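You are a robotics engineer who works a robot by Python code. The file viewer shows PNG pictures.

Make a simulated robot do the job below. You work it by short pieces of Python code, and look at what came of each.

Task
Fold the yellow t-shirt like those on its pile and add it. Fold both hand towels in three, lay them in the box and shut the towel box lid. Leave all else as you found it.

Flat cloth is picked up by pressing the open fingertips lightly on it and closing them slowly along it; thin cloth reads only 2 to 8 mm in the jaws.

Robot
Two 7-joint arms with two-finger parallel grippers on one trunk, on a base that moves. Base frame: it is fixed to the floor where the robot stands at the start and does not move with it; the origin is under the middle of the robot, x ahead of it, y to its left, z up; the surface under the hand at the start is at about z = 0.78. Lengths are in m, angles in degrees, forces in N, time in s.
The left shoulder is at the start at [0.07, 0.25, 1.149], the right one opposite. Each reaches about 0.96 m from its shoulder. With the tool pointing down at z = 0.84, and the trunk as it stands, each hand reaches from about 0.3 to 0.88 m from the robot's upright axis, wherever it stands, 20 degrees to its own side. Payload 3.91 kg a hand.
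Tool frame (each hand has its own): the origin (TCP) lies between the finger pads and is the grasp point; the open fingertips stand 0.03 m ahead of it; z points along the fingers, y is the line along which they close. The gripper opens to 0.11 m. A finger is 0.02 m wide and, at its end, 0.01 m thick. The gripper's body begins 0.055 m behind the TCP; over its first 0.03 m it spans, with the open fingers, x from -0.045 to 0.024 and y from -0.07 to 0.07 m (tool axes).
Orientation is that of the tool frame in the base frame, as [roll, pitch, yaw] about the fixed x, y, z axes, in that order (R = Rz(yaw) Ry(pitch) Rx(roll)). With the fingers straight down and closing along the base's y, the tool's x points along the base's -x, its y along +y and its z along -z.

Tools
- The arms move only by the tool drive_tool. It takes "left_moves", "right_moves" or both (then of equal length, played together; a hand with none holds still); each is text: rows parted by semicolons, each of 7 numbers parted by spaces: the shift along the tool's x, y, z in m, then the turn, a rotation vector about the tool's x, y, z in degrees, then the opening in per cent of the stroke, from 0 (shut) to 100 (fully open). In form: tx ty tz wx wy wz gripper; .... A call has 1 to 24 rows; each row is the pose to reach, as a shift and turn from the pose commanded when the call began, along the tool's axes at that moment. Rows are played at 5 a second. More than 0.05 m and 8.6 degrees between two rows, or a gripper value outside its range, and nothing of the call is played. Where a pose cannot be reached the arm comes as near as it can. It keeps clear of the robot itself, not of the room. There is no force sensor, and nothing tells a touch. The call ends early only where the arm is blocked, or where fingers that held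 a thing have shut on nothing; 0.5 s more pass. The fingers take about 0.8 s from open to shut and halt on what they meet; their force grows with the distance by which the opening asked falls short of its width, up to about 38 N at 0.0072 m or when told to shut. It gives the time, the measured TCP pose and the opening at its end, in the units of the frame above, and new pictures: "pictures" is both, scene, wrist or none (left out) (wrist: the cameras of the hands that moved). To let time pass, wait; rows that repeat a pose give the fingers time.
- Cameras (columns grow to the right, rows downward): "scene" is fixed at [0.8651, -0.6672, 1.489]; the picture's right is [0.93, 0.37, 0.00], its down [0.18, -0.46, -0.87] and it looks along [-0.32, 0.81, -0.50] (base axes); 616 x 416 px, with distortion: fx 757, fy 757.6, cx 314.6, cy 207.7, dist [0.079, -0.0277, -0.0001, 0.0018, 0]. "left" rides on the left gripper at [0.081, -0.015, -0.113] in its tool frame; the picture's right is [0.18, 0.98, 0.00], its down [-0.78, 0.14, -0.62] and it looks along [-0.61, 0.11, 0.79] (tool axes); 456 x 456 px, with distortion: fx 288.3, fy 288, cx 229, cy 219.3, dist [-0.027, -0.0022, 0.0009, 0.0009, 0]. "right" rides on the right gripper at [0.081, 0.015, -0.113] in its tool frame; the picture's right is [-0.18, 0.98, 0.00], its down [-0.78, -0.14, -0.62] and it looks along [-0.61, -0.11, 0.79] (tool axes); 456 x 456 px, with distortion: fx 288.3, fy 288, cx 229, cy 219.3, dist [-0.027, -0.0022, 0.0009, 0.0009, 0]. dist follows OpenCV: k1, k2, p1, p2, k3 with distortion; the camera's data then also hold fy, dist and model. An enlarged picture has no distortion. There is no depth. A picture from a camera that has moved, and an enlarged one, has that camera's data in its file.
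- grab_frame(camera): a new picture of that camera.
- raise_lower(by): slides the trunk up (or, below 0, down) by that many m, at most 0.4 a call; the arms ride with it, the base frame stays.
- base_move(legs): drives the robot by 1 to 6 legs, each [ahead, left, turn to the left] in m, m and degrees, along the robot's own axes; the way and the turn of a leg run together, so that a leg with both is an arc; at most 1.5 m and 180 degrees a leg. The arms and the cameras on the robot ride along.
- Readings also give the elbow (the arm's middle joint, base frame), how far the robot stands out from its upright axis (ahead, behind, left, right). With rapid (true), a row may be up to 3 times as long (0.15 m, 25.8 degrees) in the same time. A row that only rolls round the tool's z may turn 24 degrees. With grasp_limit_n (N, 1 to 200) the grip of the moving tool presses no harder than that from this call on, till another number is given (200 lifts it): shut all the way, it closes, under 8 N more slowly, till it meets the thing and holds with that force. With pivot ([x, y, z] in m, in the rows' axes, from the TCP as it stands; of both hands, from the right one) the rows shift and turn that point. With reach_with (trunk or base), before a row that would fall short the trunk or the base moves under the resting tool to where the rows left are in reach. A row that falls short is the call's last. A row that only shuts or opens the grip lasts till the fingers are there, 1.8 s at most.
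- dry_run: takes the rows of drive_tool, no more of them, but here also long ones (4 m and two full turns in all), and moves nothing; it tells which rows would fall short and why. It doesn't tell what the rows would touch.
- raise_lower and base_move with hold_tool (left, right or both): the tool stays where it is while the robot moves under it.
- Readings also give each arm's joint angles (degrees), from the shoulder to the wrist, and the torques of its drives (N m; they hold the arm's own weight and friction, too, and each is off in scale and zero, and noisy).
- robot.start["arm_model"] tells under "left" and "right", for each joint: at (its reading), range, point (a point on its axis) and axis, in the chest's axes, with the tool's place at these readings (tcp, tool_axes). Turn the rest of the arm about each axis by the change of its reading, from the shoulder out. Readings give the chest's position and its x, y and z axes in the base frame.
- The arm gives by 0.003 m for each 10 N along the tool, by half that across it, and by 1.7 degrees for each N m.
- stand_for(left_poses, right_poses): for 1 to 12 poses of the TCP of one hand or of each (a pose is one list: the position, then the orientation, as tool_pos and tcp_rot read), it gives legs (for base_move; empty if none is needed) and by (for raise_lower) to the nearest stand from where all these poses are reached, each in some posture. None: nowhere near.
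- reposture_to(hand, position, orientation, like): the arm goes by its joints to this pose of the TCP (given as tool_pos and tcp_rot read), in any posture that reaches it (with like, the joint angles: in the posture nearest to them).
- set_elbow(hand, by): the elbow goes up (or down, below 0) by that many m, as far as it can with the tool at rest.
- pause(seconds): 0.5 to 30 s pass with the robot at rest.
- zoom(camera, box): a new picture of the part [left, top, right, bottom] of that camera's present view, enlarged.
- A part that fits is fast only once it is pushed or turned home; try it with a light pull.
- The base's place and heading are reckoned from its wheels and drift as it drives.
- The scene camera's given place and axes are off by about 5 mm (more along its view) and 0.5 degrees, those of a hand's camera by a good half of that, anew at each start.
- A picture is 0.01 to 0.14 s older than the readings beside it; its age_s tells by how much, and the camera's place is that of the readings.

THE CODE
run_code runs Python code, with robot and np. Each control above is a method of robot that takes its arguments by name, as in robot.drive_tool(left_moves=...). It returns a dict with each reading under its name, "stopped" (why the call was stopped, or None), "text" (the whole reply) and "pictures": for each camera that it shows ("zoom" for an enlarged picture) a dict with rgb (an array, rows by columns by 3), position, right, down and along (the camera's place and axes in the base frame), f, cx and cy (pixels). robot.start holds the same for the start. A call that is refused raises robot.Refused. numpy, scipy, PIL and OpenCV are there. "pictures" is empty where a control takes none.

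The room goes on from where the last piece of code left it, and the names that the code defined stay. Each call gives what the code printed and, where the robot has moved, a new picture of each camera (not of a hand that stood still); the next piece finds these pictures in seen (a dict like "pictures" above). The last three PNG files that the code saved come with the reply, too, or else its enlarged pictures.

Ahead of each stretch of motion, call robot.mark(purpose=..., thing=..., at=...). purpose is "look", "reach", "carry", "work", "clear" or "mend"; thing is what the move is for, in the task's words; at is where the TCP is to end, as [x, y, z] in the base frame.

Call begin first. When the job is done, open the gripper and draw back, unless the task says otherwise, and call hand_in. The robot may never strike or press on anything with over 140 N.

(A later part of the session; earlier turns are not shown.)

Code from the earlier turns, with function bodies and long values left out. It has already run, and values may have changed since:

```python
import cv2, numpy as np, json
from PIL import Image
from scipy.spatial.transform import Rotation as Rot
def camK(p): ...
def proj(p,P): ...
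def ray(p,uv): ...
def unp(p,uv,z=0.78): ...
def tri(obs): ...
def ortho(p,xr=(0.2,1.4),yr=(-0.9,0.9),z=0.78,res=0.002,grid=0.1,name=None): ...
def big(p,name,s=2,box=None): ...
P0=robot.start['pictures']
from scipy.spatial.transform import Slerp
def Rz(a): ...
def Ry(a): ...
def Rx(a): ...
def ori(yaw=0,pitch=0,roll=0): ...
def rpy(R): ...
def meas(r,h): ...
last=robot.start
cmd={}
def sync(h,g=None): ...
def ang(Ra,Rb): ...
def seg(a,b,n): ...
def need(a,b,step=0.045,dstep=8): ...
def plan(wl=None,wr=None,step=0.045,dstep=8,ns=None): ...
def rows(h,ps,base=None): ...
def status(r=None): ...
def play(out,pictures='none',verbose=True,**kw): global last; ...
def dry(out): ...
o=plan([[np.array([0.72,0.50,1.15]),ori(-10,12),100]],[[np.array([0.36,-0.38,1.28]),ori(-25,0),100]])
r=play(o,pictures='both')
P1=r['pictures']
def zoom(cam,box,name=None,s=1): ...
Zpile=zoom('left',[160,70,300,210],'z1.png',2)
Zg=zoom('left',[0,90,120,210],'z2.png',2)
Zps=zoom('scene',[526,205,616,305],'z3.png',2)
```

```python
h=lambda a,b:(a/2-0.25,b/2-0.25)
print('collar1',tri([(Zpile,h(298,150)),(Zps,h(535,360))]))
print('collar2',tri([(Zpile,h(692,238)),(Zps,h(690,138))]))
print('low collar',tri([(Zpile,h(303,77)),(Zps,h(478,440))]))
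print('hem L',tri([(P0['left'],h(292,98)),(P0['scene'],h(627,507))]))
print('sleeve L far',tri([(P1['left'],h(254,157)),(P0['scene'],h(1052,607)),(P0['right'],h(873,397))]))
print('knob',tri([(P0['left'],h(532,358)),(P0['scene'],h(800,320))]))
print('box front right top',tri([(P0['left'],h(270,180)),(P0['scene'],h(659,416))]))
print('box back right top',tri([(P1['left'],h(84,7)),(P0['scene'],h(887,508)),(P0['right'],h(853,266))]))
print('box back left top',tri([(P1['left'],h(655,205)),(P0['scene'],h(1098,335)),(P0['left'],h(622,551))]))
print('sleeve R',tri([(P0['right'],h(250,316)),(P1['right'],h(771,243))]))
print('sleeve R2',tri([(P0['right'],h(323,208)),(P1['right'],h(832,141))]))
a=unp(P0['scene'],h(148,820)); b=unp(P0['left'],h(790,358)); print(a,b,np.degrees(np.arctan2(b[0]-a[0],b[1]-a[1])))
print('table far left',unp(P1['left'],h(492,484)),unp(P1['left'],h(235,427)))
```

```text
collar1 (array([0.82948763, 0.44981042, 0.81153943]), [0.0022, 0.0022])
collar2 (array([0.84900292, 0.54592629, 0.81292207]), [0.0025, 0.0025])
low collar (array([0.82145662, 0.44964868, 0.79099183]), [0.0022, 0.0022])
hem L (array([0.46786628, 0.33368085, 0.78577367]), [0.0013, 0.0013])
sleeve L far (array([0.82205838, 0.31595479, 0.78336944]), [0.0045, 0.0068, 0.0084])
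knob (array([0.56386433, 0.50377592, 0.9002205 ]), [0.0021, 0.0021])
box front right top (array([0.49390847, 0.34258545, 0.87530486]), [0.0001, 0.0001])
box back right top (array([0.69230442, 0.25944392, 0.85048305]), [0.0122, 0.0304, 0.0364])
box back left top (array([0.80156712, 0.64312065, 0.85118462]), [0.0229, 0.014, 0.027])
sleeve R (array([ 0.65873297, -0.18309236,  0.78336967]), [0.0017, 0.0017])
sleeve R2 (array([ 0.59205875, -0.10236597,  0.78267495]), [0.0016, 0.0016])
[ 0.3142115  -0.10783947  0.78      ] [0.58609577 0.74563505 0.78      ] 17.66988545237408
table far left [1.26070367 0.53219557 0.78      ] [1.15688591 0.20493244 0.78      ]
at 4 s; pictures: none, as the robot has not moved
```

```python
TH=-17.7
U=Rz(TH)[:,0];V=Rz(TH)[:,1]
def W(u,v,z): return U*u+V*v+np.array([0,0,z])
def T(P): P=np.asarray(P); return (P@Rz(TH)).round(4)
def ot(p,ur=(0.25,1.15),vr=(-0.1,1.0),z=0.783,res=0.001,grid=0.05,name=None,gain=1):
    q=dict(p); 
    for k in ('position','right','down','along'): q[k]=np.asarray(p[k])@Rz(TH)
    if gain!=1: q['rgb']=(255*(p['rgb']/255.)**(1/gain)).astype(np.uint8)
    return ortho(q,ur,vr,z,res,grid,name)
ot(P0['scene'],name='a.png'); ot(P0['right'],name='b.png'); ot(P1['left'],z=0.81,ur=(0.55,1.15),vr=(0.3,1.0),res=0.0007,name='c.png');
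for n,uv in dict(hemL=(627,507),hemR=(323,712),pitL=(900,628),slvL1=(906,594),slvL2=(1052,607),shL=(1069,728),boxFR=(657,507),boxBR=(877,603),boxBL=(1086,419),tab=(148,820)).items(): print(n,T(unp(P0['scene'],h(*uv),0.783)))
for n,uv in dict(pitR=(373,232),slvR1=(323,208),slvR2=(250,316),shR=(400,408),nkR=(488,454),nkL=(601,465),pitL=(813,297),slvL1=(872,287),slvL2=(873,397)).items(): print(n,T(unp(P0['right'],h(*uv),0.783)))
for n,uv in dict(a=(120,235),b=(806,378),c=(612,855),d=(105,768),n1=(298,150),n2=(692,238)).items(): print(n,T(unp(Zpile,h(*uv),0.812)))
```

```text
hemL [0.3425 0.4644 0.783 ]
hemR [0.3426 0.1285 0.783 ]
pitL [0.6066 0.4658 0.783 ]
slvL1 [0.5884 0.5061 0.783 ]
slvL2 [0.6825 0.5623 0.783 ]
shL [0.7518 0.4424 0.783 ]
boxFR [0.3623 0.4805 0.783 ]
boxBR [0.5771 0.4818 0.783 ]
boxBL [0.5783 0.8504 0.783 ]
tab [ 0.3351 -0.0087  0.783 ]
pitR [0.6088 0.1171 0.783 ]
slvR1 [0.5968 0.0824 0.783 ]
slvR2 [0.6854 0.0255 0.783 ]
shR [0.756  0.1462 0.783 ]
nkR [0.7959 0.2288 0.783 ]
nkL [0.7947 0.3339 0.783 ]
pitL [0.6126 0.4461 0.783 ]
slvL1 [0.5987 0.4862 0.783 ]
slvL2 [0.69   0.5419 0.783 ]
a [0.6864 0.6429 0.812 ]
b [0.6667 0.8203 0.812 ]
c [0.8507 0.8393 0.812 ]
d [0.8694 0.6705 0.812 ]
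n1 [0.6511 0.6795 0.812 ]
n2 [0.641  0.7769 0.812 ]
at 4 s; pictures: a.png, b.png, c.png
```

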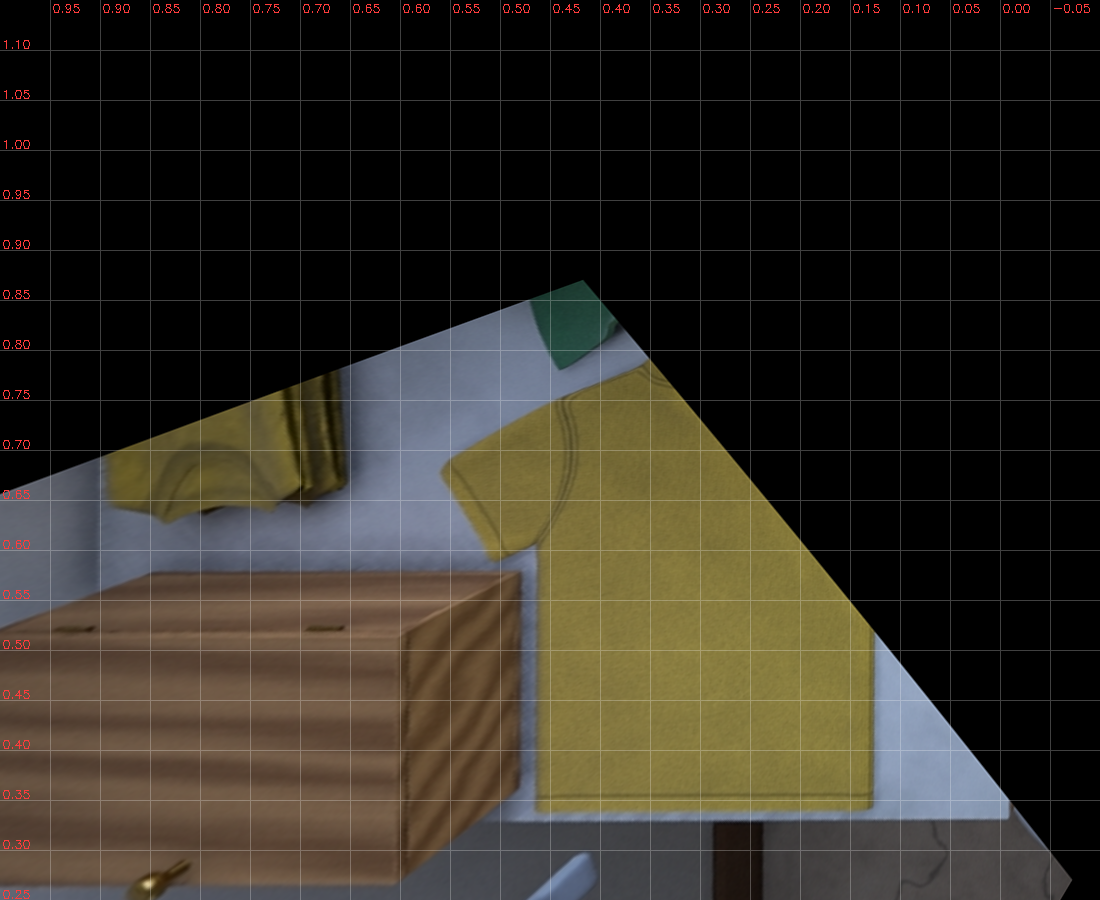

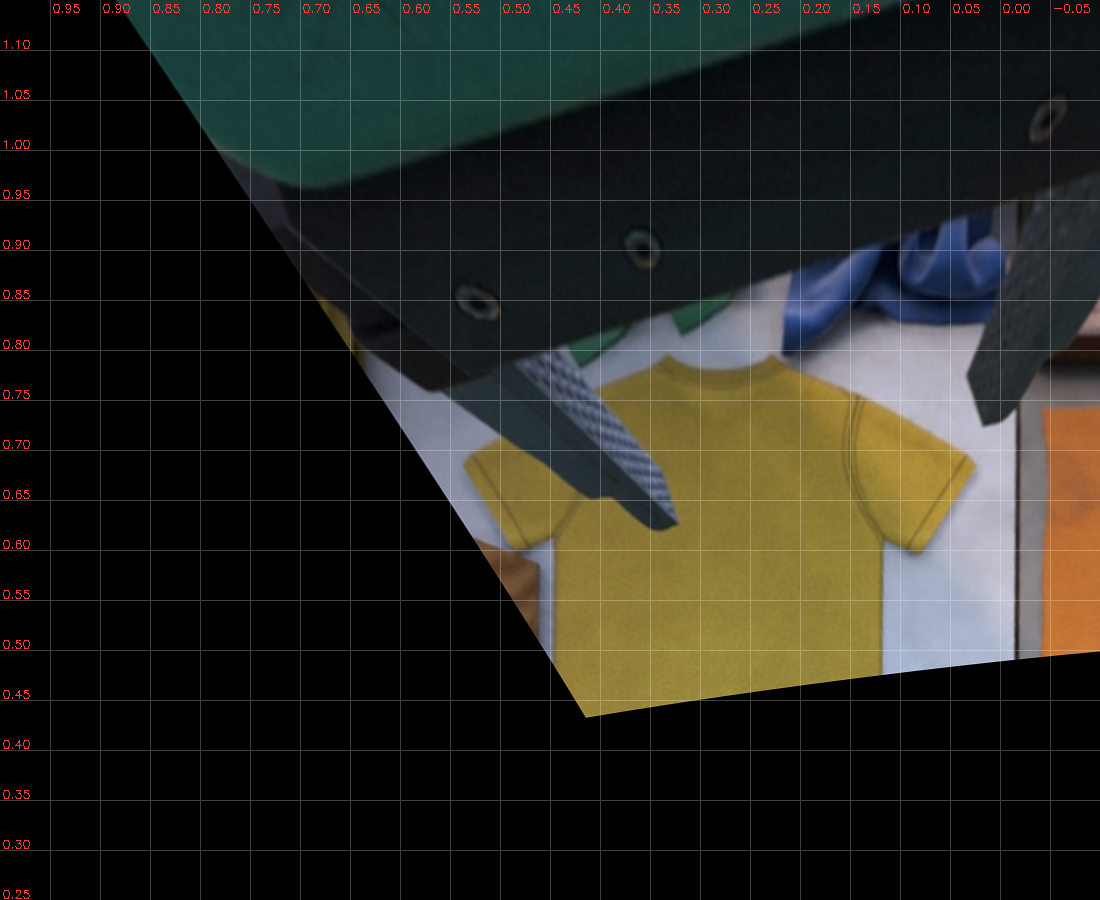

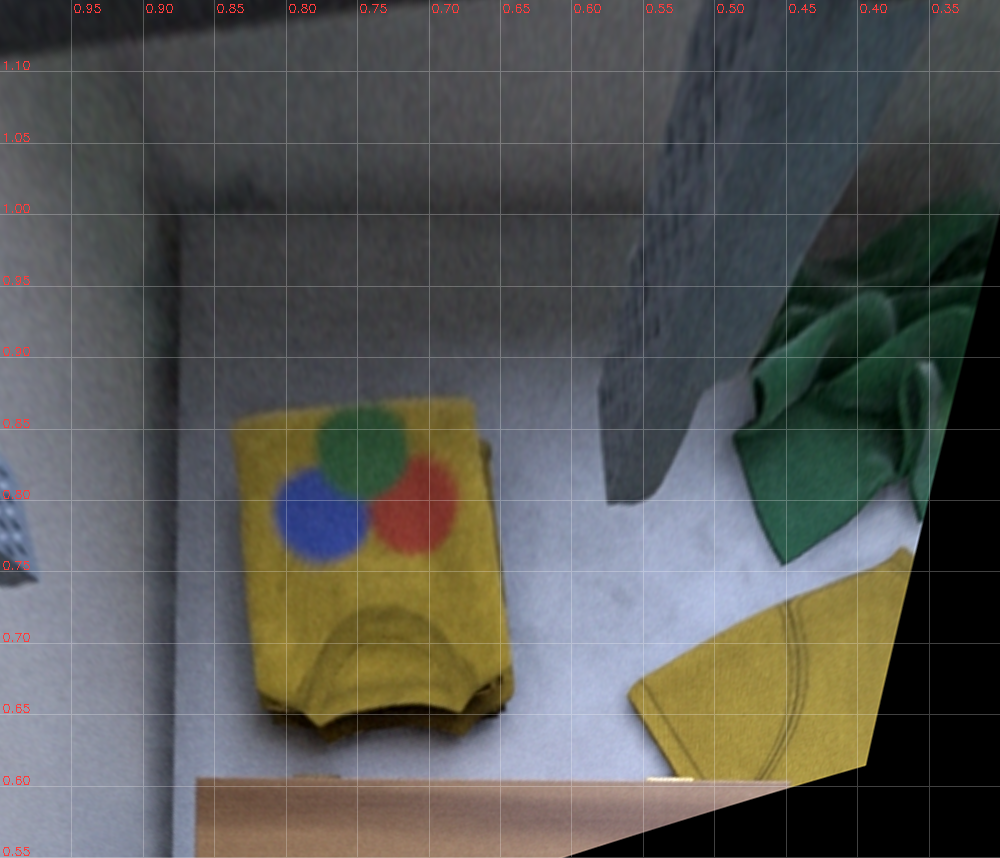

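```python
print('baseboard floor',T(unp(P0['scene'],h(290,555),0.0)),T(unp(P0['scene'],h(420,628),0.0)))
print('baseboard left cam',T(unp(P0['left'],h(700,0),0.0)),T(unp(P0['left'],h(602,165),0.0)))
print('bin',T(unp(P0['scene'],h(210,632),0.0)),T(unp(P0['scene'],h(288,575),0.0)),T(unp(P0['scene'],h(110,615),0.02)))
print('table FL',T(unp(P0['left'],h(790,358),0.78)),'far',T(unp(P1['left'],h(492,484),0.78)))
Zs1=zoom('scene',[150,240,400,409],'z1.png',2)
Zs2=zoom('scene',[400,270,616,416],'z2.png',2)
Zs3=zoom('scene',[455,0,555,68],'z3.png',2)
print(robot.stand_for(left_poses=[list(W(0.755,0.80,0.84))+list(rpy(ori(TH)))],right_poses=[list(W(0.68,0.66,0.84))+list(rpy(ori(TH)))]))
```

```text
baseboard floor [-0.7684  0.915   0.    ] [-0.4503  0.9132  0.    ]
baseboard left cam [0.0534 0.8837 0.    ] [0.3457 0.8939 0.    ]
bin [-0.7009  0.6987  0.    ] [-0.7256  0.8752  0.    ] [-0.8356  0.6133  0.02  ]
table FL [0.3317 0.8885 0.78  ] far [1.0392 0.8903 0.78  ]
{'stopped': None, 'text': 'legs: [[0.3, 0.3, 0.0]]\nby: 0.0', 'legs': [[0.3, 0.3, 0.0]], 'by': 0.0, 'pictures': {}}
at 4 s; pictures: scene, z1.png, z2.png, z3.png
```

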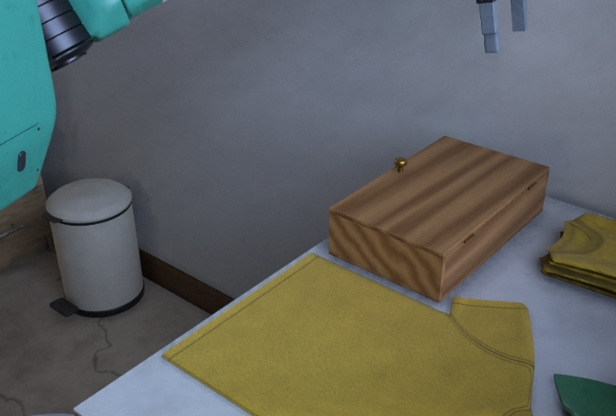

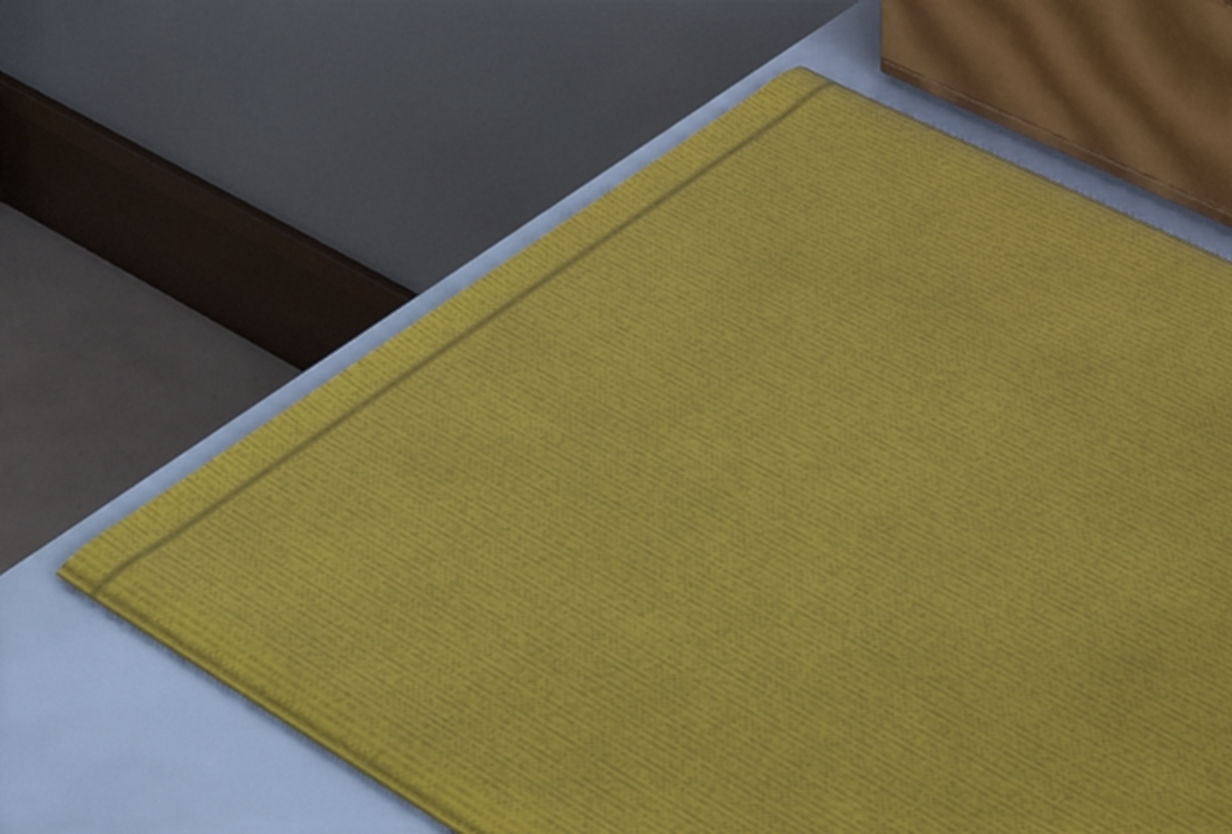

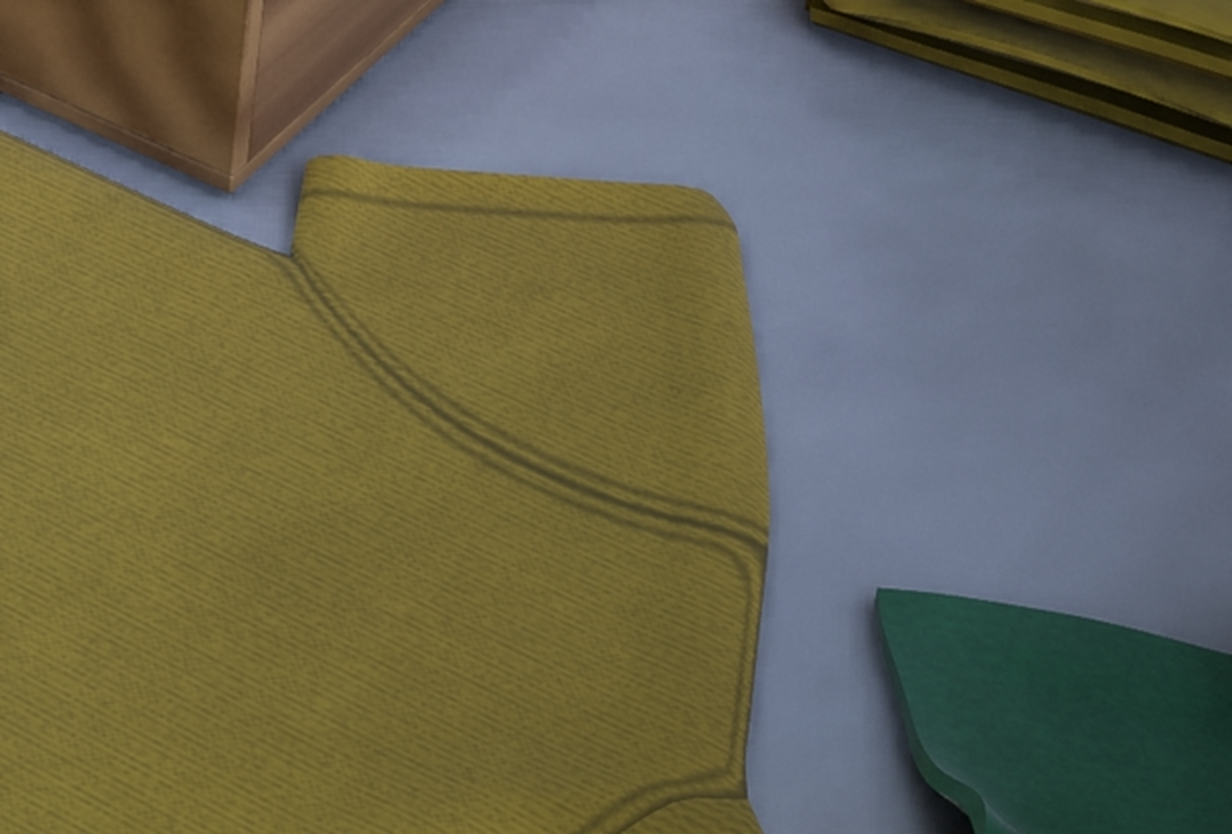

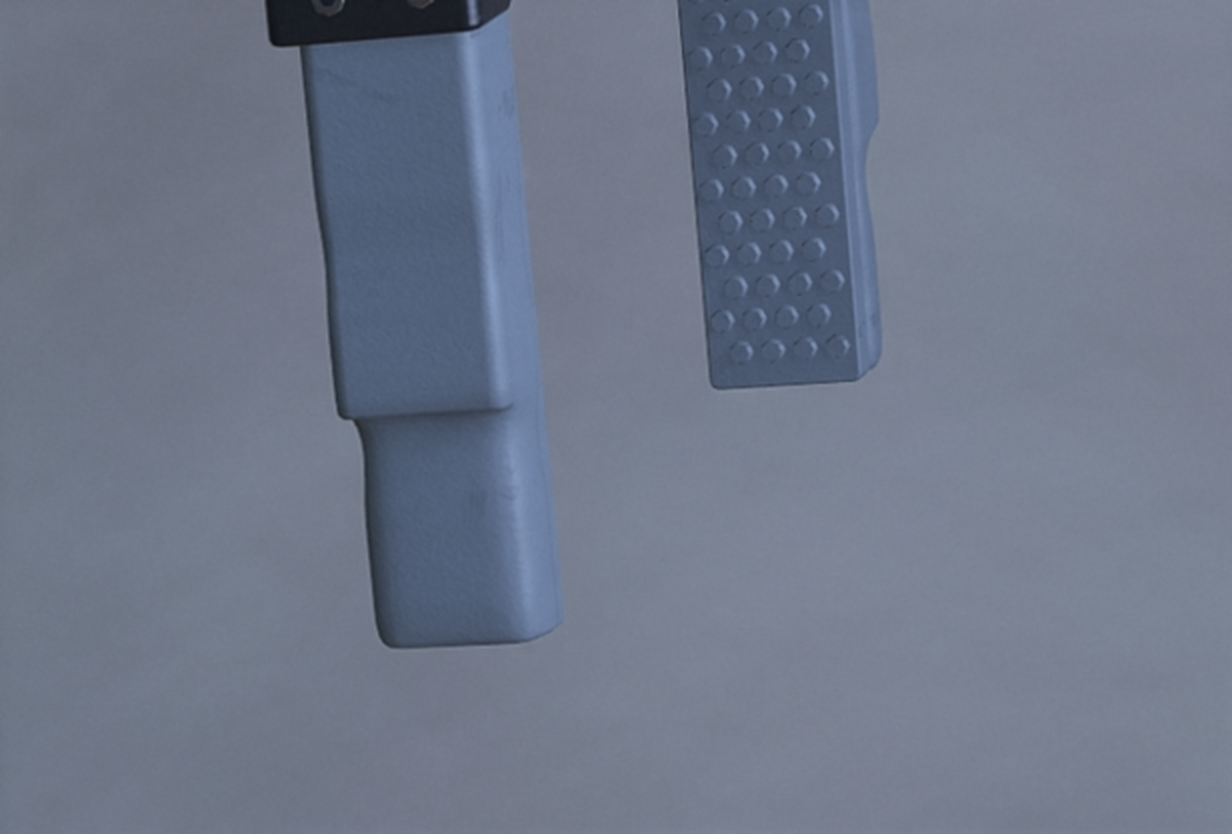

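```python
def tips(r,hd):
    p,R=meas(r,hd); w=r[hd+'_gripper_width']/2
    return np.array([p+R@np.array([x,s*w,0.03]) for s in (-1,1) for x in (0.01,-0.01)])
def overlay(p,P,s=2,col=(255,0,0)):
    im=np.array(Image.fromarray(p['rgb']).resize((p['rgb'].shape[1]*s,p['rgb'].shape[0]*s),Image.LANCZOS))
    for i,q in enumerate(proj(p,P)):
        c=(int(round((q[0]+0.5)*s-0.5)),int(round((q[1]+0.5)*s-0.5)))
        cv2.drawMarker(im,c,col,cv2.MARKER_CROSS,9,1); cv2.putText(im,str(i),(c[0]+5,c[1]-5),0,0.4,col,1)
    return im
ims=[];ZT={}
for hd in ('left','right'):
    q=proj(P1[hd],tips(last,hd)); print(hd,q.round(1))
    row=[]
    for k in (0,2):
        c=q[k:k+2].mean(0).round().astype(int)
        z=zoom(hd,[int(c[0]-38),int(c[1]-38),int(c[0]+38),int(c[1]+38)]); ZT[hd,k]=z
        z2=dict(z); z2['rgb']=(255*(z['rgb']/255.)**0.6).astype(np.uint8)
        row.append(overlay(z2,tips(last,hd),1)); print(proj(z,tips(last,hd))[k:k+2].round(1))
    ims.append(np.hstack(row))
Image.fromarray(np.vstack(ims)).save('a.png')
Image.fromarray(overlay(Zs3,tips(last,'left'))).save('b.png'); print(proj(Zs3,tips(last,'left'))*2)
im=overlay(P0['scene'],np.vstack([tips(robot.start,'right'),tips(robot.start,'left')]),4)[100:1100,900:1500]
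Image.fromarray(im).save('c.png'); print(proj(P0['scene'],np.vstack([tips(robot.start,'right'),tips(robot.start,'left')])))
r1=last
```

```text
left [[131.  145.8]
 [131.8 178.5]
 [329.  178.5]
 [316.3 206.8]]
[[228.8 132.8]
 [234.7 327.4]]
[[263.  142.1]
 [186.5 311. ]]
right [[131.  178.6]
 [143.5 206.8]
 [329.  146. ]
 [328.  178.7]]
[[193.1 143.1]
 [268.4 311.1]]
[[232.9 134.1]
 [225.9 328.9]]
[[424.24985456 704.34800235]
 [583.93107723 698.45749018]
 [720.50089805 470.10556543]
 [872.0574963  462.49127859]]
[[264.37826787 254.61630717]
 [281.61869413 258.53340623]
 [303.35916995 207.4784424 ]
 [319.1408008  210.6709772 ]
 [326.27117236  88.8754604 ]
 [338.24123185  90.65796229]
 [349.29297515  67.06804099]
 [360.55802612  68.61131851]]
at 4 s; pictures: a.png, b.png, c.png
```

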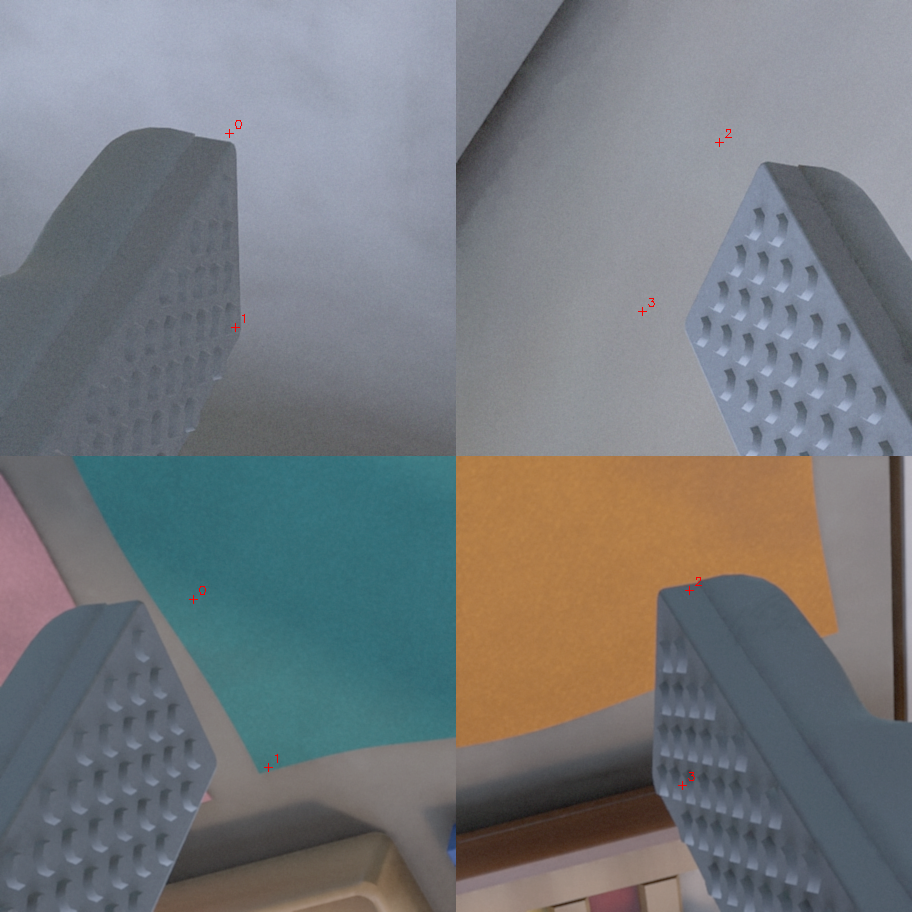

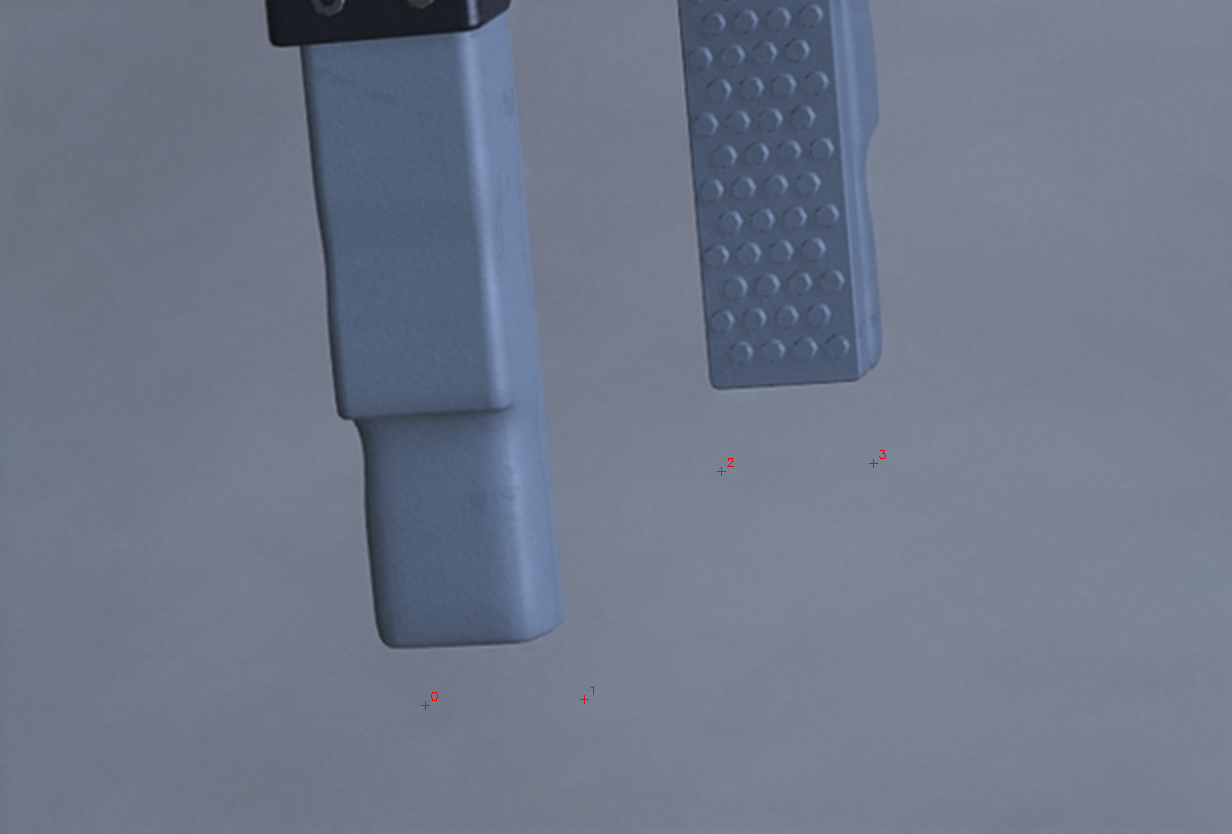

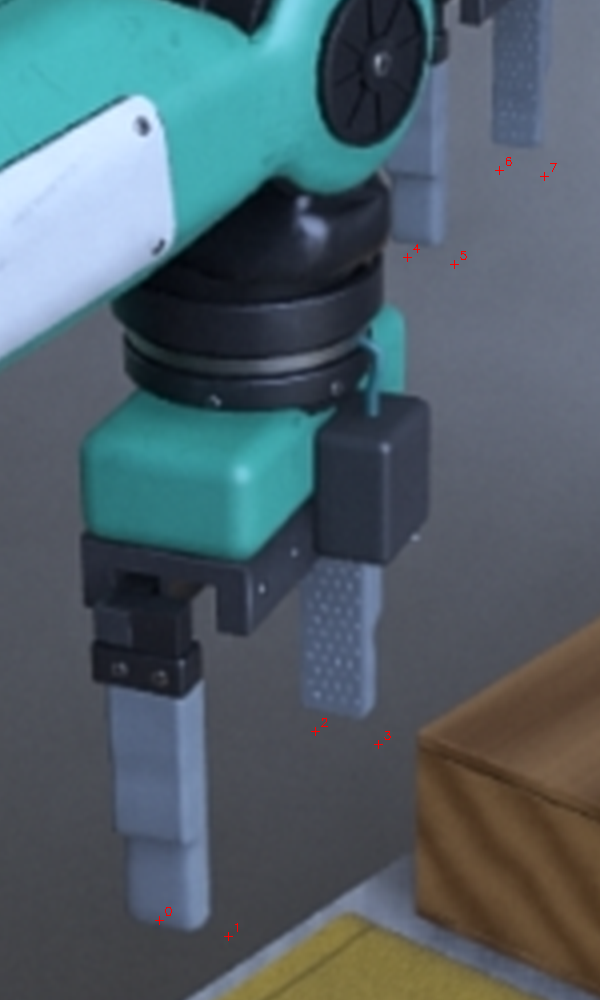

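```python
from scipy.optimize import least_squares
def corr(p,x):
    K,d,R,c=camK(p); q=dict(p)
    R2=Rot.from_rotvec(np.radians(x[3:6])).as_matrix()@R
    q['position']=c+R.T@x[:3]; q['right'],q['down'],q['along']=R2
    return q
c4=lambda a,b:((a+900)/4-0.375,(b+100)/4-0.375)
tipobs=[('left',ZT['left',0],r1,'left',0,(235,142)),('left',ZT['left',0],r1,'left',1,(241,334)),('left',ZT['left',2],r1,'left',2,(308,161)),('left',ZT['left',2],r1,'left',3,(228,326)),
('right',ZT['right',0],r1,'right',0,(142,144)),('right',ZT['right',0],r1,'right',1,(217,308)),('right',ZT['right',2],r1,'right',2,(203,135)),('right',ZT['right',2],r1,'right',3,(197,325)),
('scene',Zs3,r1,'left',2,h(711,390)),('scene',Zs3,r1,'left',3,h(860,381)),('scene',Zs3,r1,'left',1,h(563,628)),
('scene',P0['scene'],robot.start,'right',1,c4(210,915)),('scene',P0['scene'],robot.start,'right',2,c4(302,703)),('scene',P0['scene'],robot.start,'right',3,c4(362,717)),
('scene',P0['scene'],robot.start,'left',3,c4(532,150)),('scene',P0['scene'],robot.start,'left',2,c4(492,144)),('scene',P0['scene'],robot.start,'left',1,c4(445,238))]
pts={'hemL':[('left',P0['left'],h(292,98)),('scene',Zs1,h(800,66))],
'pitL':[('right',P0['right'],h(813,297)),('scene',Zs2,h(291,256))],
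'slvL2':[('left',P1['left'],h(254,157)),('scene',Zs2,h(722,194)),('right',P0['right'],h(873,397))],
'slvL1':[('scene',Zs2,h(308,156)),('right',P0['right'],h(872,287))],
'shL':[('scene',Zs2,h(768,538)),('left',P1['left'],h(109,187))],
'slvR2':[('right',P0['right'],h(250,316)),('right',P1['right'],h(771,243))],
'slvR1':[('right',P0['right'],h(323,208)),('right',P1['right'],h(832,141))],
'pitR':[('right',P0['right'],h(373,232)),('right',P1['right'],h(867,146))],
'green':[('left',Zg,h(453,149)),('scene',Zs2,h(877,589))],
'knob':[('left',P0['left'],h(532,358)),('scene',P0['scene'],h(800,320))],
'bFRt':[('left',P0['left'],h(270,180)),('scene',P0['scene'],h(659,416))],
'bFRb':[('left',P0['left'],h(303,146)),('scene',Zs1,h(883,71))],
'bBRt':[('left',P1['left'],h(84,7)),('scene',P0['scene'],h(887,508))],
'bBLt':[('left',P1['left'],h(655,205)),('scene',P0['scene'],h(1098,335))],
'col1':[('left',Zpile,h(298,150)),('scene',Zps,h(535,360))],
'col2':[('left',Zpile,h(692,238)),('scene',Zps,h(690,138))],
'col3':[('left',Zpile,h(303,77)),('scene',Zps,h(478,440))]}
names=list(pts); X0=np.array([tri([(p,uv) for c,p,uv in pts[n]])[0] for n in names])
CI={'scene':0,'left':6,'right':12}
def tipP(r,hd,i,dw):
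    p,R=meas(r,hd); w=r[hd+'_gripper_width']/2+dw
    return p+R@np.array([(0.01,-0.01)[i%2],(-1,1)[i//2]*w,0.03])
def res(x):
    e=list(x[0:3]/0.005)+list(x[3:6]/0.4)+list(x[6:9]/0.002)+list(x[9:12]/0.2)+list(x[12:15]/0.002)+list(x[15:18]/0.2)+[x[18]/0.003]
    for c,p,r,hd,i,uv in tipobs:
        q=corr(p,x[CI[c]:CI[c]+6]); P=tipP(r,hd,i,x[18]); D=np.linalg.norm(P-q['position'])
        e+=list((proj(q,P)[0]-uv)/q['f']*D/(0.004 if c=='scene' else 0.0005))
    X=x[20:].reshape(-1,3)
    for n,P in zip(names,X):
        for c,p,uv in pts[n]:
            q=corr(p,x[CI[c]:CI[c]+6]); D=np.linalg.norm(P-q['position'])
            e+=list((proj(q,P)[0]-uv)/q['f']*D/0.002)
        if n[:3] in('hem','pit','slv','shL'): e.append((P[2]-x[19]-0.003)/0.002)
        if n=='bFRb': e.append((P[2]-x[19])/0.001)
    e.append((x[19]-0.78)/0.005)
    return np.array(e)
s=least_squares(res,np.r_[np.zeros(19),0.78,X0.ravel()],loss='soft_l1',x_scale=np.r_[[.005]*3,[.4]*3,[.002]*3,[.2]*3,[.002]*3,[.2]*3,[.003]*(2+X0.size)])
print(s.cost,s.x[:20].round(4)); CAL={c:s.x[i:i+6] for c,i in CI.items()}
for n,P in zip(names,s.x[20:].reshape(-1,3)): print(n,T(P))
C=lambda c,p:corr(p,CAL[c])
print('hemR',T(unp(C('scene',Zs1),h(57,574),0.782)),'tab',T(unp(C('scene',P0['scene']),h(148,820),0.78)))
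for n,uv in dict(shR=(400,408),nkR=(488,454),nkL=(601,465)).items(): print(n,T(unp(C('right',P0['right']),h(*uv),0.783)))
```

```text
11.1762908949487 [ 2.200e-03  2.700e-03  2.100e-03  2.800e-01  2.710e-02 -3.237e-01
 -2.100e-03 -2.600e-03  9.000e-04  4.732e-01  8.580e-02  2.700e-01
  3.600e-03  1.000e-04 -8.000e-04  5.690e-02 -1.271e-01  1.620e-02
  1.500e-03  7.787e-01]
hemL [0.3481 0.4564 0.7809]
pitL [0.6133 0.4533 0.7813]
slvL2 [0.6898 0.5499 0.7808]
slvL1 [0.5976 0.4918 0.7827]
shL [0.7564 0.4313 0.7805]
slvR2 [0.6843 0.0308 0.7824]
slvR1 [0.5956 0.0875 0.7823]
pitR [0.6094 0.1216 0.782 ]
green [0.7841 0.4345 0.7771]
knob [0.3884 0.6511 0.8913]
bFRt [0.3712 0.4734 0.8683]
bFRb [0.3721 0.4722 0.7789]
bBRt [0.5843 0.4738 0.8664]
bBLt [0.585  0.8356 0.8652]
col1 [0.6591 0.6772 0.8035]
col2 [0.6483 0.7763 0.8035]
col3 [0.6514 0.6745 0.7829]
hemR [0.3508 0.1222 0.782 ] tab [ 0.3389 -0.0115  0.78  ]
shR [0.756  0.1508 0.783 ]
nkR [0.796  0.2337 0.783 ]
nkL [0.7948 0.3391 0.783 ]
at 4 s; pictures: none, as the robot has not moved
```

```python
from scipy.interpolate import PchipInterpolator
from scipy.spatial.transform import RotationSpline
ZT0=0.779
def tp(u,v,z,yaw=0,pitch=0,roll=0,w=0):
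    R=ori(TH+yaw,pitch,roll); return [W(u,v,z)-0.03*R[:,2],R,w/1.1]
def tipT(r,hd):
    p,R=meas(r,hd); return T(p+0.03*R[:,2])
def flow(wl=None,wr=None,step=0.042,dstep=7.5,ease=True,start=None):
    Wd={hd:[(start or cmd)[hd]]+list(w) for hd,w in (('left',wl),('right',wr)) if w}
    m=len(next(iter(Wd.values())))
    dt=[max(max(np.linalg.norm(Wd[hd][i+1][0]-Wd[hd][i][0])/step,ang(Wd[hd][i+1][1],Wd[hd][i][1])/dstep,0.5) for hd in Wd) for i in range(m-1)]
    t=np.r_[0,np.cumsum(dt)]; tt=np.linspace(0,t[-1],600); D={}
    for hd,w in Wd.items():
        pp=PchipInterpolator(t,np.array([a[0] for a in w])); sl=Slerp(t,Rot.from_matrix([a[1] for a in w])); g=np.array([a[2] for a in w])
        D[hd]=(pp,sl,g)
    ds=np.zeros(599)+1e-6
    for hd,(pp,sl,g) in D.items():
        Rr=sl(tt); ds=np.maximum(ds,np.maximum(np.linalg.norm(np.diff(pp(tt),axis=0),axis=1)/step,np.degrees((Rr[:-1].inv()*Rr[1:]).magnitude())/dstep))
    S=np.r_[0,np.cumsum(ds)]; n=int(np.ceil(S[-1]+(1 if ease else 0)))
    wts=np.ones(n)
    if ease and n>2: wts[0]=wts[-1]=0.5
    ts=np.clip(np.interp(np.cumsum(wts)/wts.sum()*S[-1],S,tt),0,t[-1])
    return {hd:[[pp(x),sl(x).as_matrix(),float(np.interp(x,t,g))] for x in ts] for hd,(pp,sl,g) in D.items()}
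def cat(*os): return {hd:sum([o[hd] for o in os],[]) for hd in os[0]}
def endof(o): return {hd:o[hd][-1] for hd in o}
VC=0.2885; DF=0.087
sl_in=VC+0.207; hm_in=0.456-0.042
preL=tp(0.679,sl_in+0.018,ZT0+0.045,w=36); preR=tp(0.371,hm_in+0.018,ZT0+0.045,pitch=25,w=36)
o=flow([tp(0.62,0.62,1.03,pitch=5,w=70),tp(0.675,0.52,0.90,w=36),preL],[tp(0.42,0.12,1.0,pitch=12,w=70),tp(0.355,0.40,0.875,pitch=25,w=36),preR])
dry(o)
def arc(u,vin,vf,sgn,pitch,n=12,roll=35,k=0.93,z0=ZT0,z1=ZT0+0.014,du=0,yaw=0):
    r=abs(vin-vf); out=[]
    for i in range(1,n+1):
        t=i/n; a=np.pi*t
        out.append(tp(u+du*np.sin(a),vf+sgn*r*np.cos(a),z0+(z1-z0)*t+k*r*np.sin(a),yaw=yaw,pitch=pitch,roll=sgn*roll*np.clip((t-0.2)/0.8,0,1),w=0))
    return out
o2={'left':[tp(0.679,sl_in+0.018,ZT0,w=36)]+arc(0.679,sl_in,VC+DF,1,0),'right':[tp(0.371,hm_in+0.018,ZT0,pitch=25,w=36)]+arc(0.371,hm_in,VC+DF,1,25)}
dry(cat({k:v[1::2] for k,v in o.items()},o2));
```

```text
22 rows: right hand would fall short: row 20, 21, 22 (row 20: joint 2 at its end (1 is at the shoulder); short by 0.02 m and 1.0 degrees; no clear posture reaches the last pose from here; it does with the base 0.071 m ahead and 0.071 to the left; it does with the tool turned by [12.0, 7.0, 4.0] degrees about the base axes; with reach_with the robot looks for a place from which the rows are in reach)
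24 rows: left hand would fall short: row 12 (row 12: the arm would meet the other arm; short by 0.034 m and 0.0 degrees; another posture of the arm reaches the last pose; with reach_with the robot looks for a place from which the rows are in reach)
right hand would fall short: row 10, 11, 12, 13, 14 (row 10: joint 2 at its end (1 is at the shoulder); short by 0.017 m and 1.0 degrees; another posture of the arm reaches the last pose; with reach_with the robot looks for a place from which the rows are in reach)
at 4 s; pictures: scene
```

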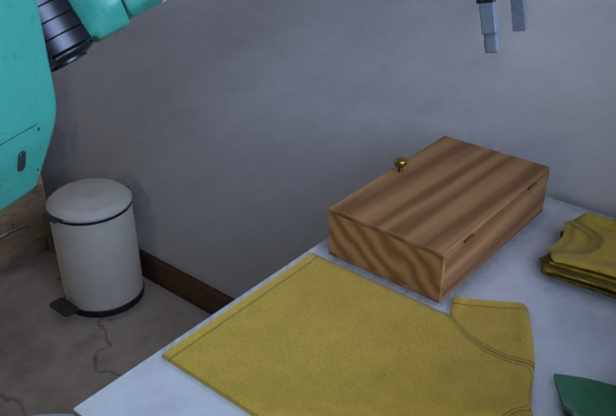

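```python
AM=robot.start['arm_model']
def rodr(a,t):
    K=np.array([[0,-a[2],a[1]],[a[2],0,-a[0]],[-a[1],a[0],0]]); return np.eye(3)+np.sin(t)*K+(1-np.cos(t))*K@K
AMn={hd:dict(at=np.array(m['at']),ax=np.array([np.array(a)/np.linalg.norm(a) for a in m['axis']]),pt=np.array(m['point']),tcp=np.array(m['tcp']),R=np.array(m['tool_axes']).T,rg=np.array(m['range'])) for hd,m in AM.items()}
def fk(hd,q):
    m=AMn[hd]; R=np.eye(3); t=np.zeros(3); P=[];A=[]
    for i in range(7):
        P.append(R@m['pt'][i]+t); A.append(R@m['ax'][i])
        Ri=rodr(m['ax'][i],np.radians(q[i]-m['at'][i])); t=R@(m['pt'][i]-Ri@m['pt'][i])+t; R=R@Ri
    return R@m['tcp']+t,R@m['R'],np.array(P),np.array(A)
def ik(hd,p,R,q0,it=60):
    m=AMn[hd]; q=np.array(q0,float)
    for _ in range(it):
        pp,RR,P,A=fk(hd,q); e=np.r_[p-pp,0.3*Rot.from_matrix(R@RR.T).as_rotvec()]
        if np.linalg.norm(e)<3e-4: break
        J=np.vstack([np.cross(A,pp-P).T,0.3*A.T]); wt=np.ones(7)
        for _2 in range(2):
            dq=np.degrees((wt[:,None]*J.T)@np.linalg.solve((J*wt)@J.T+1e-4*np.eye(6),e))
            wt[((q<=m['rg'][:,0]+3.01)&(dq<0))|((q>=m['rg'][:,1]-3.01)&(dq>0))]=0
        dq*=min(1,15/(np.abs(dq).max()+1e-9)); q=np.clip(q+dq,m['rg'][:,0]+3,m['rg'][:,1]-3)
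    return q,np.linalg.norm(e),P
def chest(stand,zc=1.1485): # stand: u,v,heading rel. table
    Rb=Rz(TH+stand[2]); return W(stand[0],stand[1],zc)+Rb@np.array([0.004,0,0]),Rb
rng=np.random.default_rng(0)
def sols(hd,pose,stand,n=14,zc=1.1485):
    c,Rb=chest(stand,zc); out=[]; m=AMn[hd]
    for i in range(n):
        q0=m['at']+np.array([rng.uniform(-80,20),rng.uniform(-50,30),rng.uniform(-20,70),0,0,0,0])
        q,e,P=ik(hd,Rb.T@(pose[0]-c),Rb.T@pose[1],q0)
        if e<1e-3: out.append((q,T(c+Rb@P[3])))
    return out
for hd in ('left','right'):
    p,R,P,A=fk(hd,last[hd+'_joint angles']); print(p+last['chest position'],last[hd+'_tool_pos'],P[3]+last['chest position'],last[hd+'_elbow'])
tests=[('left','slvL',tp(0.679,0.513,ZT0)),('right','hemL',tp(0.371,0.432,ZT0,pitch=25)),('left','slvL end',tp(0.679,0.255,ZT0+.014,roll=35)),('right','hemL end',tp(0.371,0.337,ZT0+.014,pitch=25,roll=35)),
('right','slvR',tp(0.679,0.063,ZT0)),('left','hemR',tp(0.365,0.145,ZT0)),('right','slvR end',tp(0.679,0.32,ZT0+.02,roll=-35)),('left','hemR end',tp(0.365,0.24,ZT0+.014,roll=-35)),
('left','shoulderL',tp(0.76,0.35,ZT0,yaw=-90,roll=0)),('right','shoulderR',tp(0.76,0.22,ZT0,yaw=90)),('left','pile',tp(0.68,0.73,0.83,yaw=-90)),('left','knob',tp(0.388,0.651,0.875))]
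for stand in [(0,0.15,0),(0,0.2,0),(0,0.25,0),(0,0.15,10),(0.05,0.2,0)]:
    print(stand)
    for hd,n,ps in tests:
        so=sols(hd,ps,stand,8)
        print('   ',n,len(so),*( (np.array([e for q,e in so]).min(0).round(2),np.array([e for q,e in so]).max(0).round(2),so[0][0].round()) if so else ()))
```

```text
[0.71385823 0.49732884 1.15833941] [0.7185, 0.499, 1.1523] [0.31002614 0.5390836  1.28304144] [0.3111, 0.541, 1.281]
[ 0.3530346  -0.38321527  1.28282978] [0.3577, -0.3809, 1.2808] [ 0.12432534 -0.6187818   1.2990007 ] [0.125, -0.6171, 1.2989]
(0, 0.15, 0)
    slvL 8 [0.34 0.63 1.01] [0.39 0.67 1.2 ] [  95.   42. -124.   74.  103.  -62.   28.]
    hemL 0
    slvL end 8 [0.45 0.36 1.03] [0.47 0.42 1.17] [  75.    5.  -92.   59.   58. -108.   54.]
    hemL end 8 [ 0.34 -0.15  0.86] [ 0.46 -0.11  1.05] [  47.    9.  -88.  118. -160.   73.  -84.]
    slvR 8 [ 0.41 -0.22  0.95] [ 0.45 -0.19  1.08] [  60.   16.  -61.   71. -124.   97. -134.]
    hemR 8 [0.41 0.41 0.98] [0.47 0.51 1.23] [ 63.  19. -91. 121.  64. -95. 100.]
    slvR end 0
    hemR end 8 [0.3  0.68 1.07] [0.35 0.72 1.17] [  90.   50. -126.  133.   66.  -29.   87.]
    shoulderL 8 [0.43 0.51 1.04] [0.45 0.53 1.14] [ 73.  21. -78.  53.  74. -84. -59.]
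    shoulderR 0
    pile 8 [0.31 0.7  1.08] [0.33 0.71 1.18] [ 72.  54. -72.  55.  80. -86. -90.]
    knob 8 [0.05 0.8  1.12] [0.05 0.8  1.15] [ 85.  95. -95. 122.  85. -82.  27.]
(0, 0.2, 0)
    slvL 8 [0.37 0.67 1.06] [0.4  0.7  1.19] [  87.   41. -109.   76.   93.  -69.   35.]
    hemL 8 [0.33 0.08 0.88] [0.43 0.1  1.06] [  74.  -19. -106.   94. -128.   93.  -62.]
    slvL end 8 [0.46 0.38 1.05] [0.47 0.42 1.15] [  91.   -8. -128.   52.   96.  -90.   58.]
    hemL end 8 [ 0.31 -0.15  0.84] [ 0.42 -0.14  0.98] [  59.   16.  -99.  124. -158.   68.  -73.]
    slvR 8 [ 0.39 -0.2   0.94] [ 0.44 -0.16  1.1 ] [  76.   25.  -90.   74. -100.   81. -130.]
    hemR 8 [0.41 0.45 0.95] [0.47 0.51 1.19] [ 59.  12. -87. 115.  61. -99. 100.]
    slvR end 0
    hemR end 8 [0.29 0.69 0.97] [0.39 0.73 1.16] [  92.   40. -127.  132.   57.  -28.  104.]
    shoulderL 8 [0.44 0.52 1.04] [0.46 0.54 1.15] [ 79.  16. -94.  51.  86. -78. -55.]
    shoulderR 0
    pile 8 [0.31 0.75 1.09] [0.33 0.76 1.17] [ 75.  54. -80.  62.  84. -84. -82.]
    knob 8 [0.08 0.85 1.13] [0.08 0.85 1.15] [ 76.  92. -86. 127.  84. -82.  36.]
(0, 0.25, 0)
    slvL 8 [0.37 0.7  1.01] [0.41 0.73 1.18] [  94.   34. -121.   77.  100.  -63.   39.]
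    hemL 8 [0.37 0.08 0.89] [0.43 0.1  1.01] [  49.   -9.  -89.  103. -154.  111.  -81.]
    slvL end 8 [0.45 0.38 1.06] [0.45 0.41 1.13] [  84.  -13. -116.   42.   85.  -98.   55.]
    hemL end 8 [ 0.27 -0.15  0.83] [ 0.42 -0.13  1.01] [  37.   24.  -78.  130. -159.   73.  -96.]
    slvR 8 [ 0.38 -0.19  0.96] [ 0.43 -0.16  1.15] [  92.   27. -117.   76.  -81.   65. -133.]
    hemR 8 [0.46 0.43 1.04] [0.47 0.5  1.22] [  82.    2. -107.  108.   77.  -77.  109.]
    slvR end 0
    hemR end 8 [0.33 0.69 0.95] [0.42 0.74 1.15] [ 51.  39. -82. 129.  59. -60.  86.]
    shoulderL 8 [0.45 0.54 1.04] [0.47 0.55 1.12] [  85.    9. -110.   47.  101.  -72.  -53.]
    shoulderR 0
    pile 8 [0.32 0.79 1.09] [0.34 0.81 1.2 ] [  86.   53. -100.   68.   93.  -77.  -75.]
    knob 8 [0.11 0.9  1.14] [0.12 0.9  1.16] [ 102.   86. -113.  131.   84.  -81.   45.]
(0, 0.15, 10)
    slvL 8 [0.34 0.62 1.06] [0.36 0.64 1.16] [  91.   26. -119.   63.  105.  -65.   23.]
    hemL 8 [0.41 0.09 0.94] [0.45 0.11 1.05] [  64.  -15.  -96.   91. -138.  102.  -66.]
    slvL end 8 [0.41 0.35 1.06] [0.42 0.37 1.12] [  88.  -16. -126.   43.   92.  -91.   49.]
    hemL end 8 [ 0.46 -0.12  0.95] [ 0.46 -0.12  0.95] [  59.   17.  -98.  124. -161.   73.  -65.]
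    slvR 8 [ 0.43 -0.23  0.94] [ 0.48 -0.21  1.1 ] [  57.   31.  -61.   83. -119.   96. -127.]
    hemR 8 [0.35 0.45 0.94] [0.42 0.51 1.2 ] [  83.    6. -108.  114.   76.  -76.  101.]
    slvR end 0
    hemR end 8 [0.24 0.68 1.01] [0.32 0.71 1.17] [  90.   38. -123.  126.   78.  -30.   77.]
    shoulderL 8 [0.41 0.45 1.05] [0.42 0.46 1.11] [  81.    1. -101.   32.   95.  -77.  -69.]
    shoulderR 0
    pile 8 [0.32 0.67 1.1 ] [0.33 0.68 1.15] [  91.   33. -119.   40.  113.  -73.  -97.]
    knob 8 [0.05 0.8  1.1 ] [0.07 0.81 1.2 ] [ 83.  79. -91. 116.  85. -84.  28.]
(0.05, 0.2, 0)
    slvL 8 [0.39 0.7  1.05] [0.43 0.73 1.2 ] [  81.   48. -100.   88.   85.  -74.   41.]
    hemL 8 [0.4  0.09 0.9 ] [0.45 0.1  0.98] [  64.  -20. -102.   98. -137.  103.  -62.]
    slvL end 8 [0.51 0.38 1.04] [0.52 0.45 1.19] [  79.    2. -102.   66.   71. -107.   65.]
    hemL end 0
    slvR 8 [ 0.42 -0.23  0.93] [ 0.46 -0.2   1.04] [  58.   27.  -64.   86. -119.   97. -129.]
    hemR 8 [0.49 0.36 1.09] [0.52 0.47 1.28] [  94.    1. -118.  120.   78.  -64.  121.]
    slvR end 0
    hemR end 8 [0.33 0.69 0.97] [0.44 0.74 1.14] [  67.   48. -104.  138.   53.  -47.   97.]
    shoulderL 8 [0.47 0.56 1.02] [0.5  0.59 1.16] [ 69.  22. -75.  67.  70. -88. -48.]
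    shoulderR 0
    pile 8 [0.32 0.78 1.1 ] [0.34 0.79 1.19] [  88.   62. -103.   75.   93.  -76.  -77.]
    knob 8 [0.07 0.84 1.08] [0.09 0.85 1.19] [ 115.  101. -123.  134.   81.  -87.   35.]
at 4 s; pictures: none, as the robot has not moved
```

```python
def stand_now():
    x,y,hh=last['robot x, y, heading']; t=T([x,y,0]); return np.array([t[0],t[1],hh-TH])
def leg_to(st):
    x,y,hh=last['robot x, y, heading']; d=Rz(hh).T@(W(st[0],st[1],0)-np.array([x,y,0])); dth=TH+st[2]-hh
    a=np.radians(dth); k=1 if abs(a)<1e-6 else (a/2)/np.sin(a/2)
    d=Rz(-dth/2)@d*k
    return [round(float(d[0]),4),round(float(d[1]),4),round(float(dth),2)]
def gobase(st,**kw):
    global last
    L=leg_to(st); print('leg',L)
    last=robot.base_move(legs=[L],**kw); sync('left');sync('right'); status(); print('stand',stand_now(),last['stands out']); return last
st=(0,0.19,5)
for hd,n,ps in [('left','slvL',tp(0.679,0.513,ZT0)),('right','hemL',tp(0.371,0.432,ZT0,pitch=25)),('left','slvL end',tp(0.679,0.255,ZT0+.014,roll=35)),('right','hemL end',tp(0.371,0.337,ZT0+.014,pitch=25,roll=35)),
('left','slvR',tp(0.679,0.063,ZT0)),('left','slvR p',tp(0.685,0.063,ZT0,pitch=15)),('right','hemR',tp(0.365,0.145,ZT0)),('left','slvR end',tp(0.679,0.32,ZT0+.02,roll=-35)),('right','hemR end',tp(0.365,0.24,ZT0+.014,roll=-35))]:
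    so=sols(hd,ps,st,8); print('   ',n,len(so),*( (np.array([e for q,e in so]).min(0).round(2),np.array([e for q,e in so]).max(0).round(2),so[0][0].round()) if so else ()))
robot.mark(purpose='reach',thing='yellow t-shirt',at=list(preL[0]))
r=gobase(st)
print(r['text'])
```

```text
slvL 8 [0.35 0.65 1.01] [0.39 0.68 1.19] [  95.   30. -124.   70.  106.  -62.   30.]
    hemL 8 [0.39 0.08 0.91] [0.44 0.13 1.12] [  55.  -13.  -92.   95. -148.  107.  -74.]
    slvL end 8 [0.44 0.37 1.07] [0.44 0.39 1.13] [  80.  -10. -104.   45.   70. -102.   52.]
    hemL end 8 [ 0.4  -0.14  0.9 ] [ 0.48 -0.1   1.05] [  50.   19.  -91.  126. -161.   73.  -78.]
    slvR 8 [0.42 0.32 1.06] [0.42 0.32 1.06] [ 76. -20. -90.  32.  79. -81.  48.]
    slvR p 8 [0.42 0.34 1.03] [0.44 0.37 1.14] [  90.  -17. -123.   51.   97.  -58.   66.]
    hemR 8 [ 0.34 -0.22  0.87] [ 0.45 -0.2   1.06] [  51.   31.  -79.  129. -122.  102.  -84.]
    slvR end 8 [0.37 0.64 1.01] [0.39 0.65 1.1 ] [  81.   28. -102.   70.  122.  -54.   22.]
    hemR end 8 [0.47 0.02 1.05] [0.48 0.04 1.12] [  86.   -7. -114.   99.  -84.  100.  -69.]
leg [0.0382, 0.1873, -12.8]
left pos [0.8706 0.5058 1.1512] err [0. 0. 0.] angerr 0.0 w 0.1098 elb [0.482, 0.6359, 1.2811] q [120.4, 49.2, -115.2, 60.7, 107.8, -86.2, -1.3]
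right pos [ 0.3245 -0.2722  1.281 ] err [0. 0. 0.] angerr 0.0 w 0.1098 elb [0.0449, -0.4518, 1.2999] q [163.2, 68.9, -119.2, 114.8, -50.1, 115.6, -106.5]
t 5.6 base [0.0579, 0.1759, -12.9] chest [0.0629, 0.1774, 1.1486] stopped None
stand [1.700e-03 1.852e-01 4.800e+00] [0.76, 0.29, 0.62, 0.7]
clock: 5.6
left_tool_pos: [0.8706, 0.5058, 1.1512]
left_tcp_rot: [-180.0, 11.9, 157.4]
left_gripper_width: 0.1098
left_joint angles: [120.4, 49.2, -115.2, 60.7, 107.8, -86.2, -1.3]
left_joint torques: [23.32, -7.48, 8.45, -2.47, 0.02, 0.11, 0.03]
left_elbow: [0.482, 0.6359, 1.2811]
right_tool_pos: [0.3245, -0.2722, 1.281]
right_tcp_rot: [-179.9, 0.2, 142.3]
right_gripper_width: 0.1098
right_joint angles: [163.2, 68.9, -119.2, 114.8, -50.1, 115.6, -106.5]
right_joint torques: [10.26, -10.12, 7.25, -4.18, 0.21, 0.0, 0.17]
right_elbow: [0.0449, -0.4518, 1.2999]
trunk travel left (down, up): [-0.584, 0.356]
robot x, y, heading: [0.0579, 0.1759, -12.9]
stands out: [0.76, 0.29, 0.62, 0.7]
chest position: [0.0629, 0.1774, 1.1486]
chest axes: [[0.9752, -0.2214, -0.0035], [0.2214, 0.9752, -0.001], [0.0036, 0.0002, 1.0]]
at 6 s; pictures: scene, right, left
```

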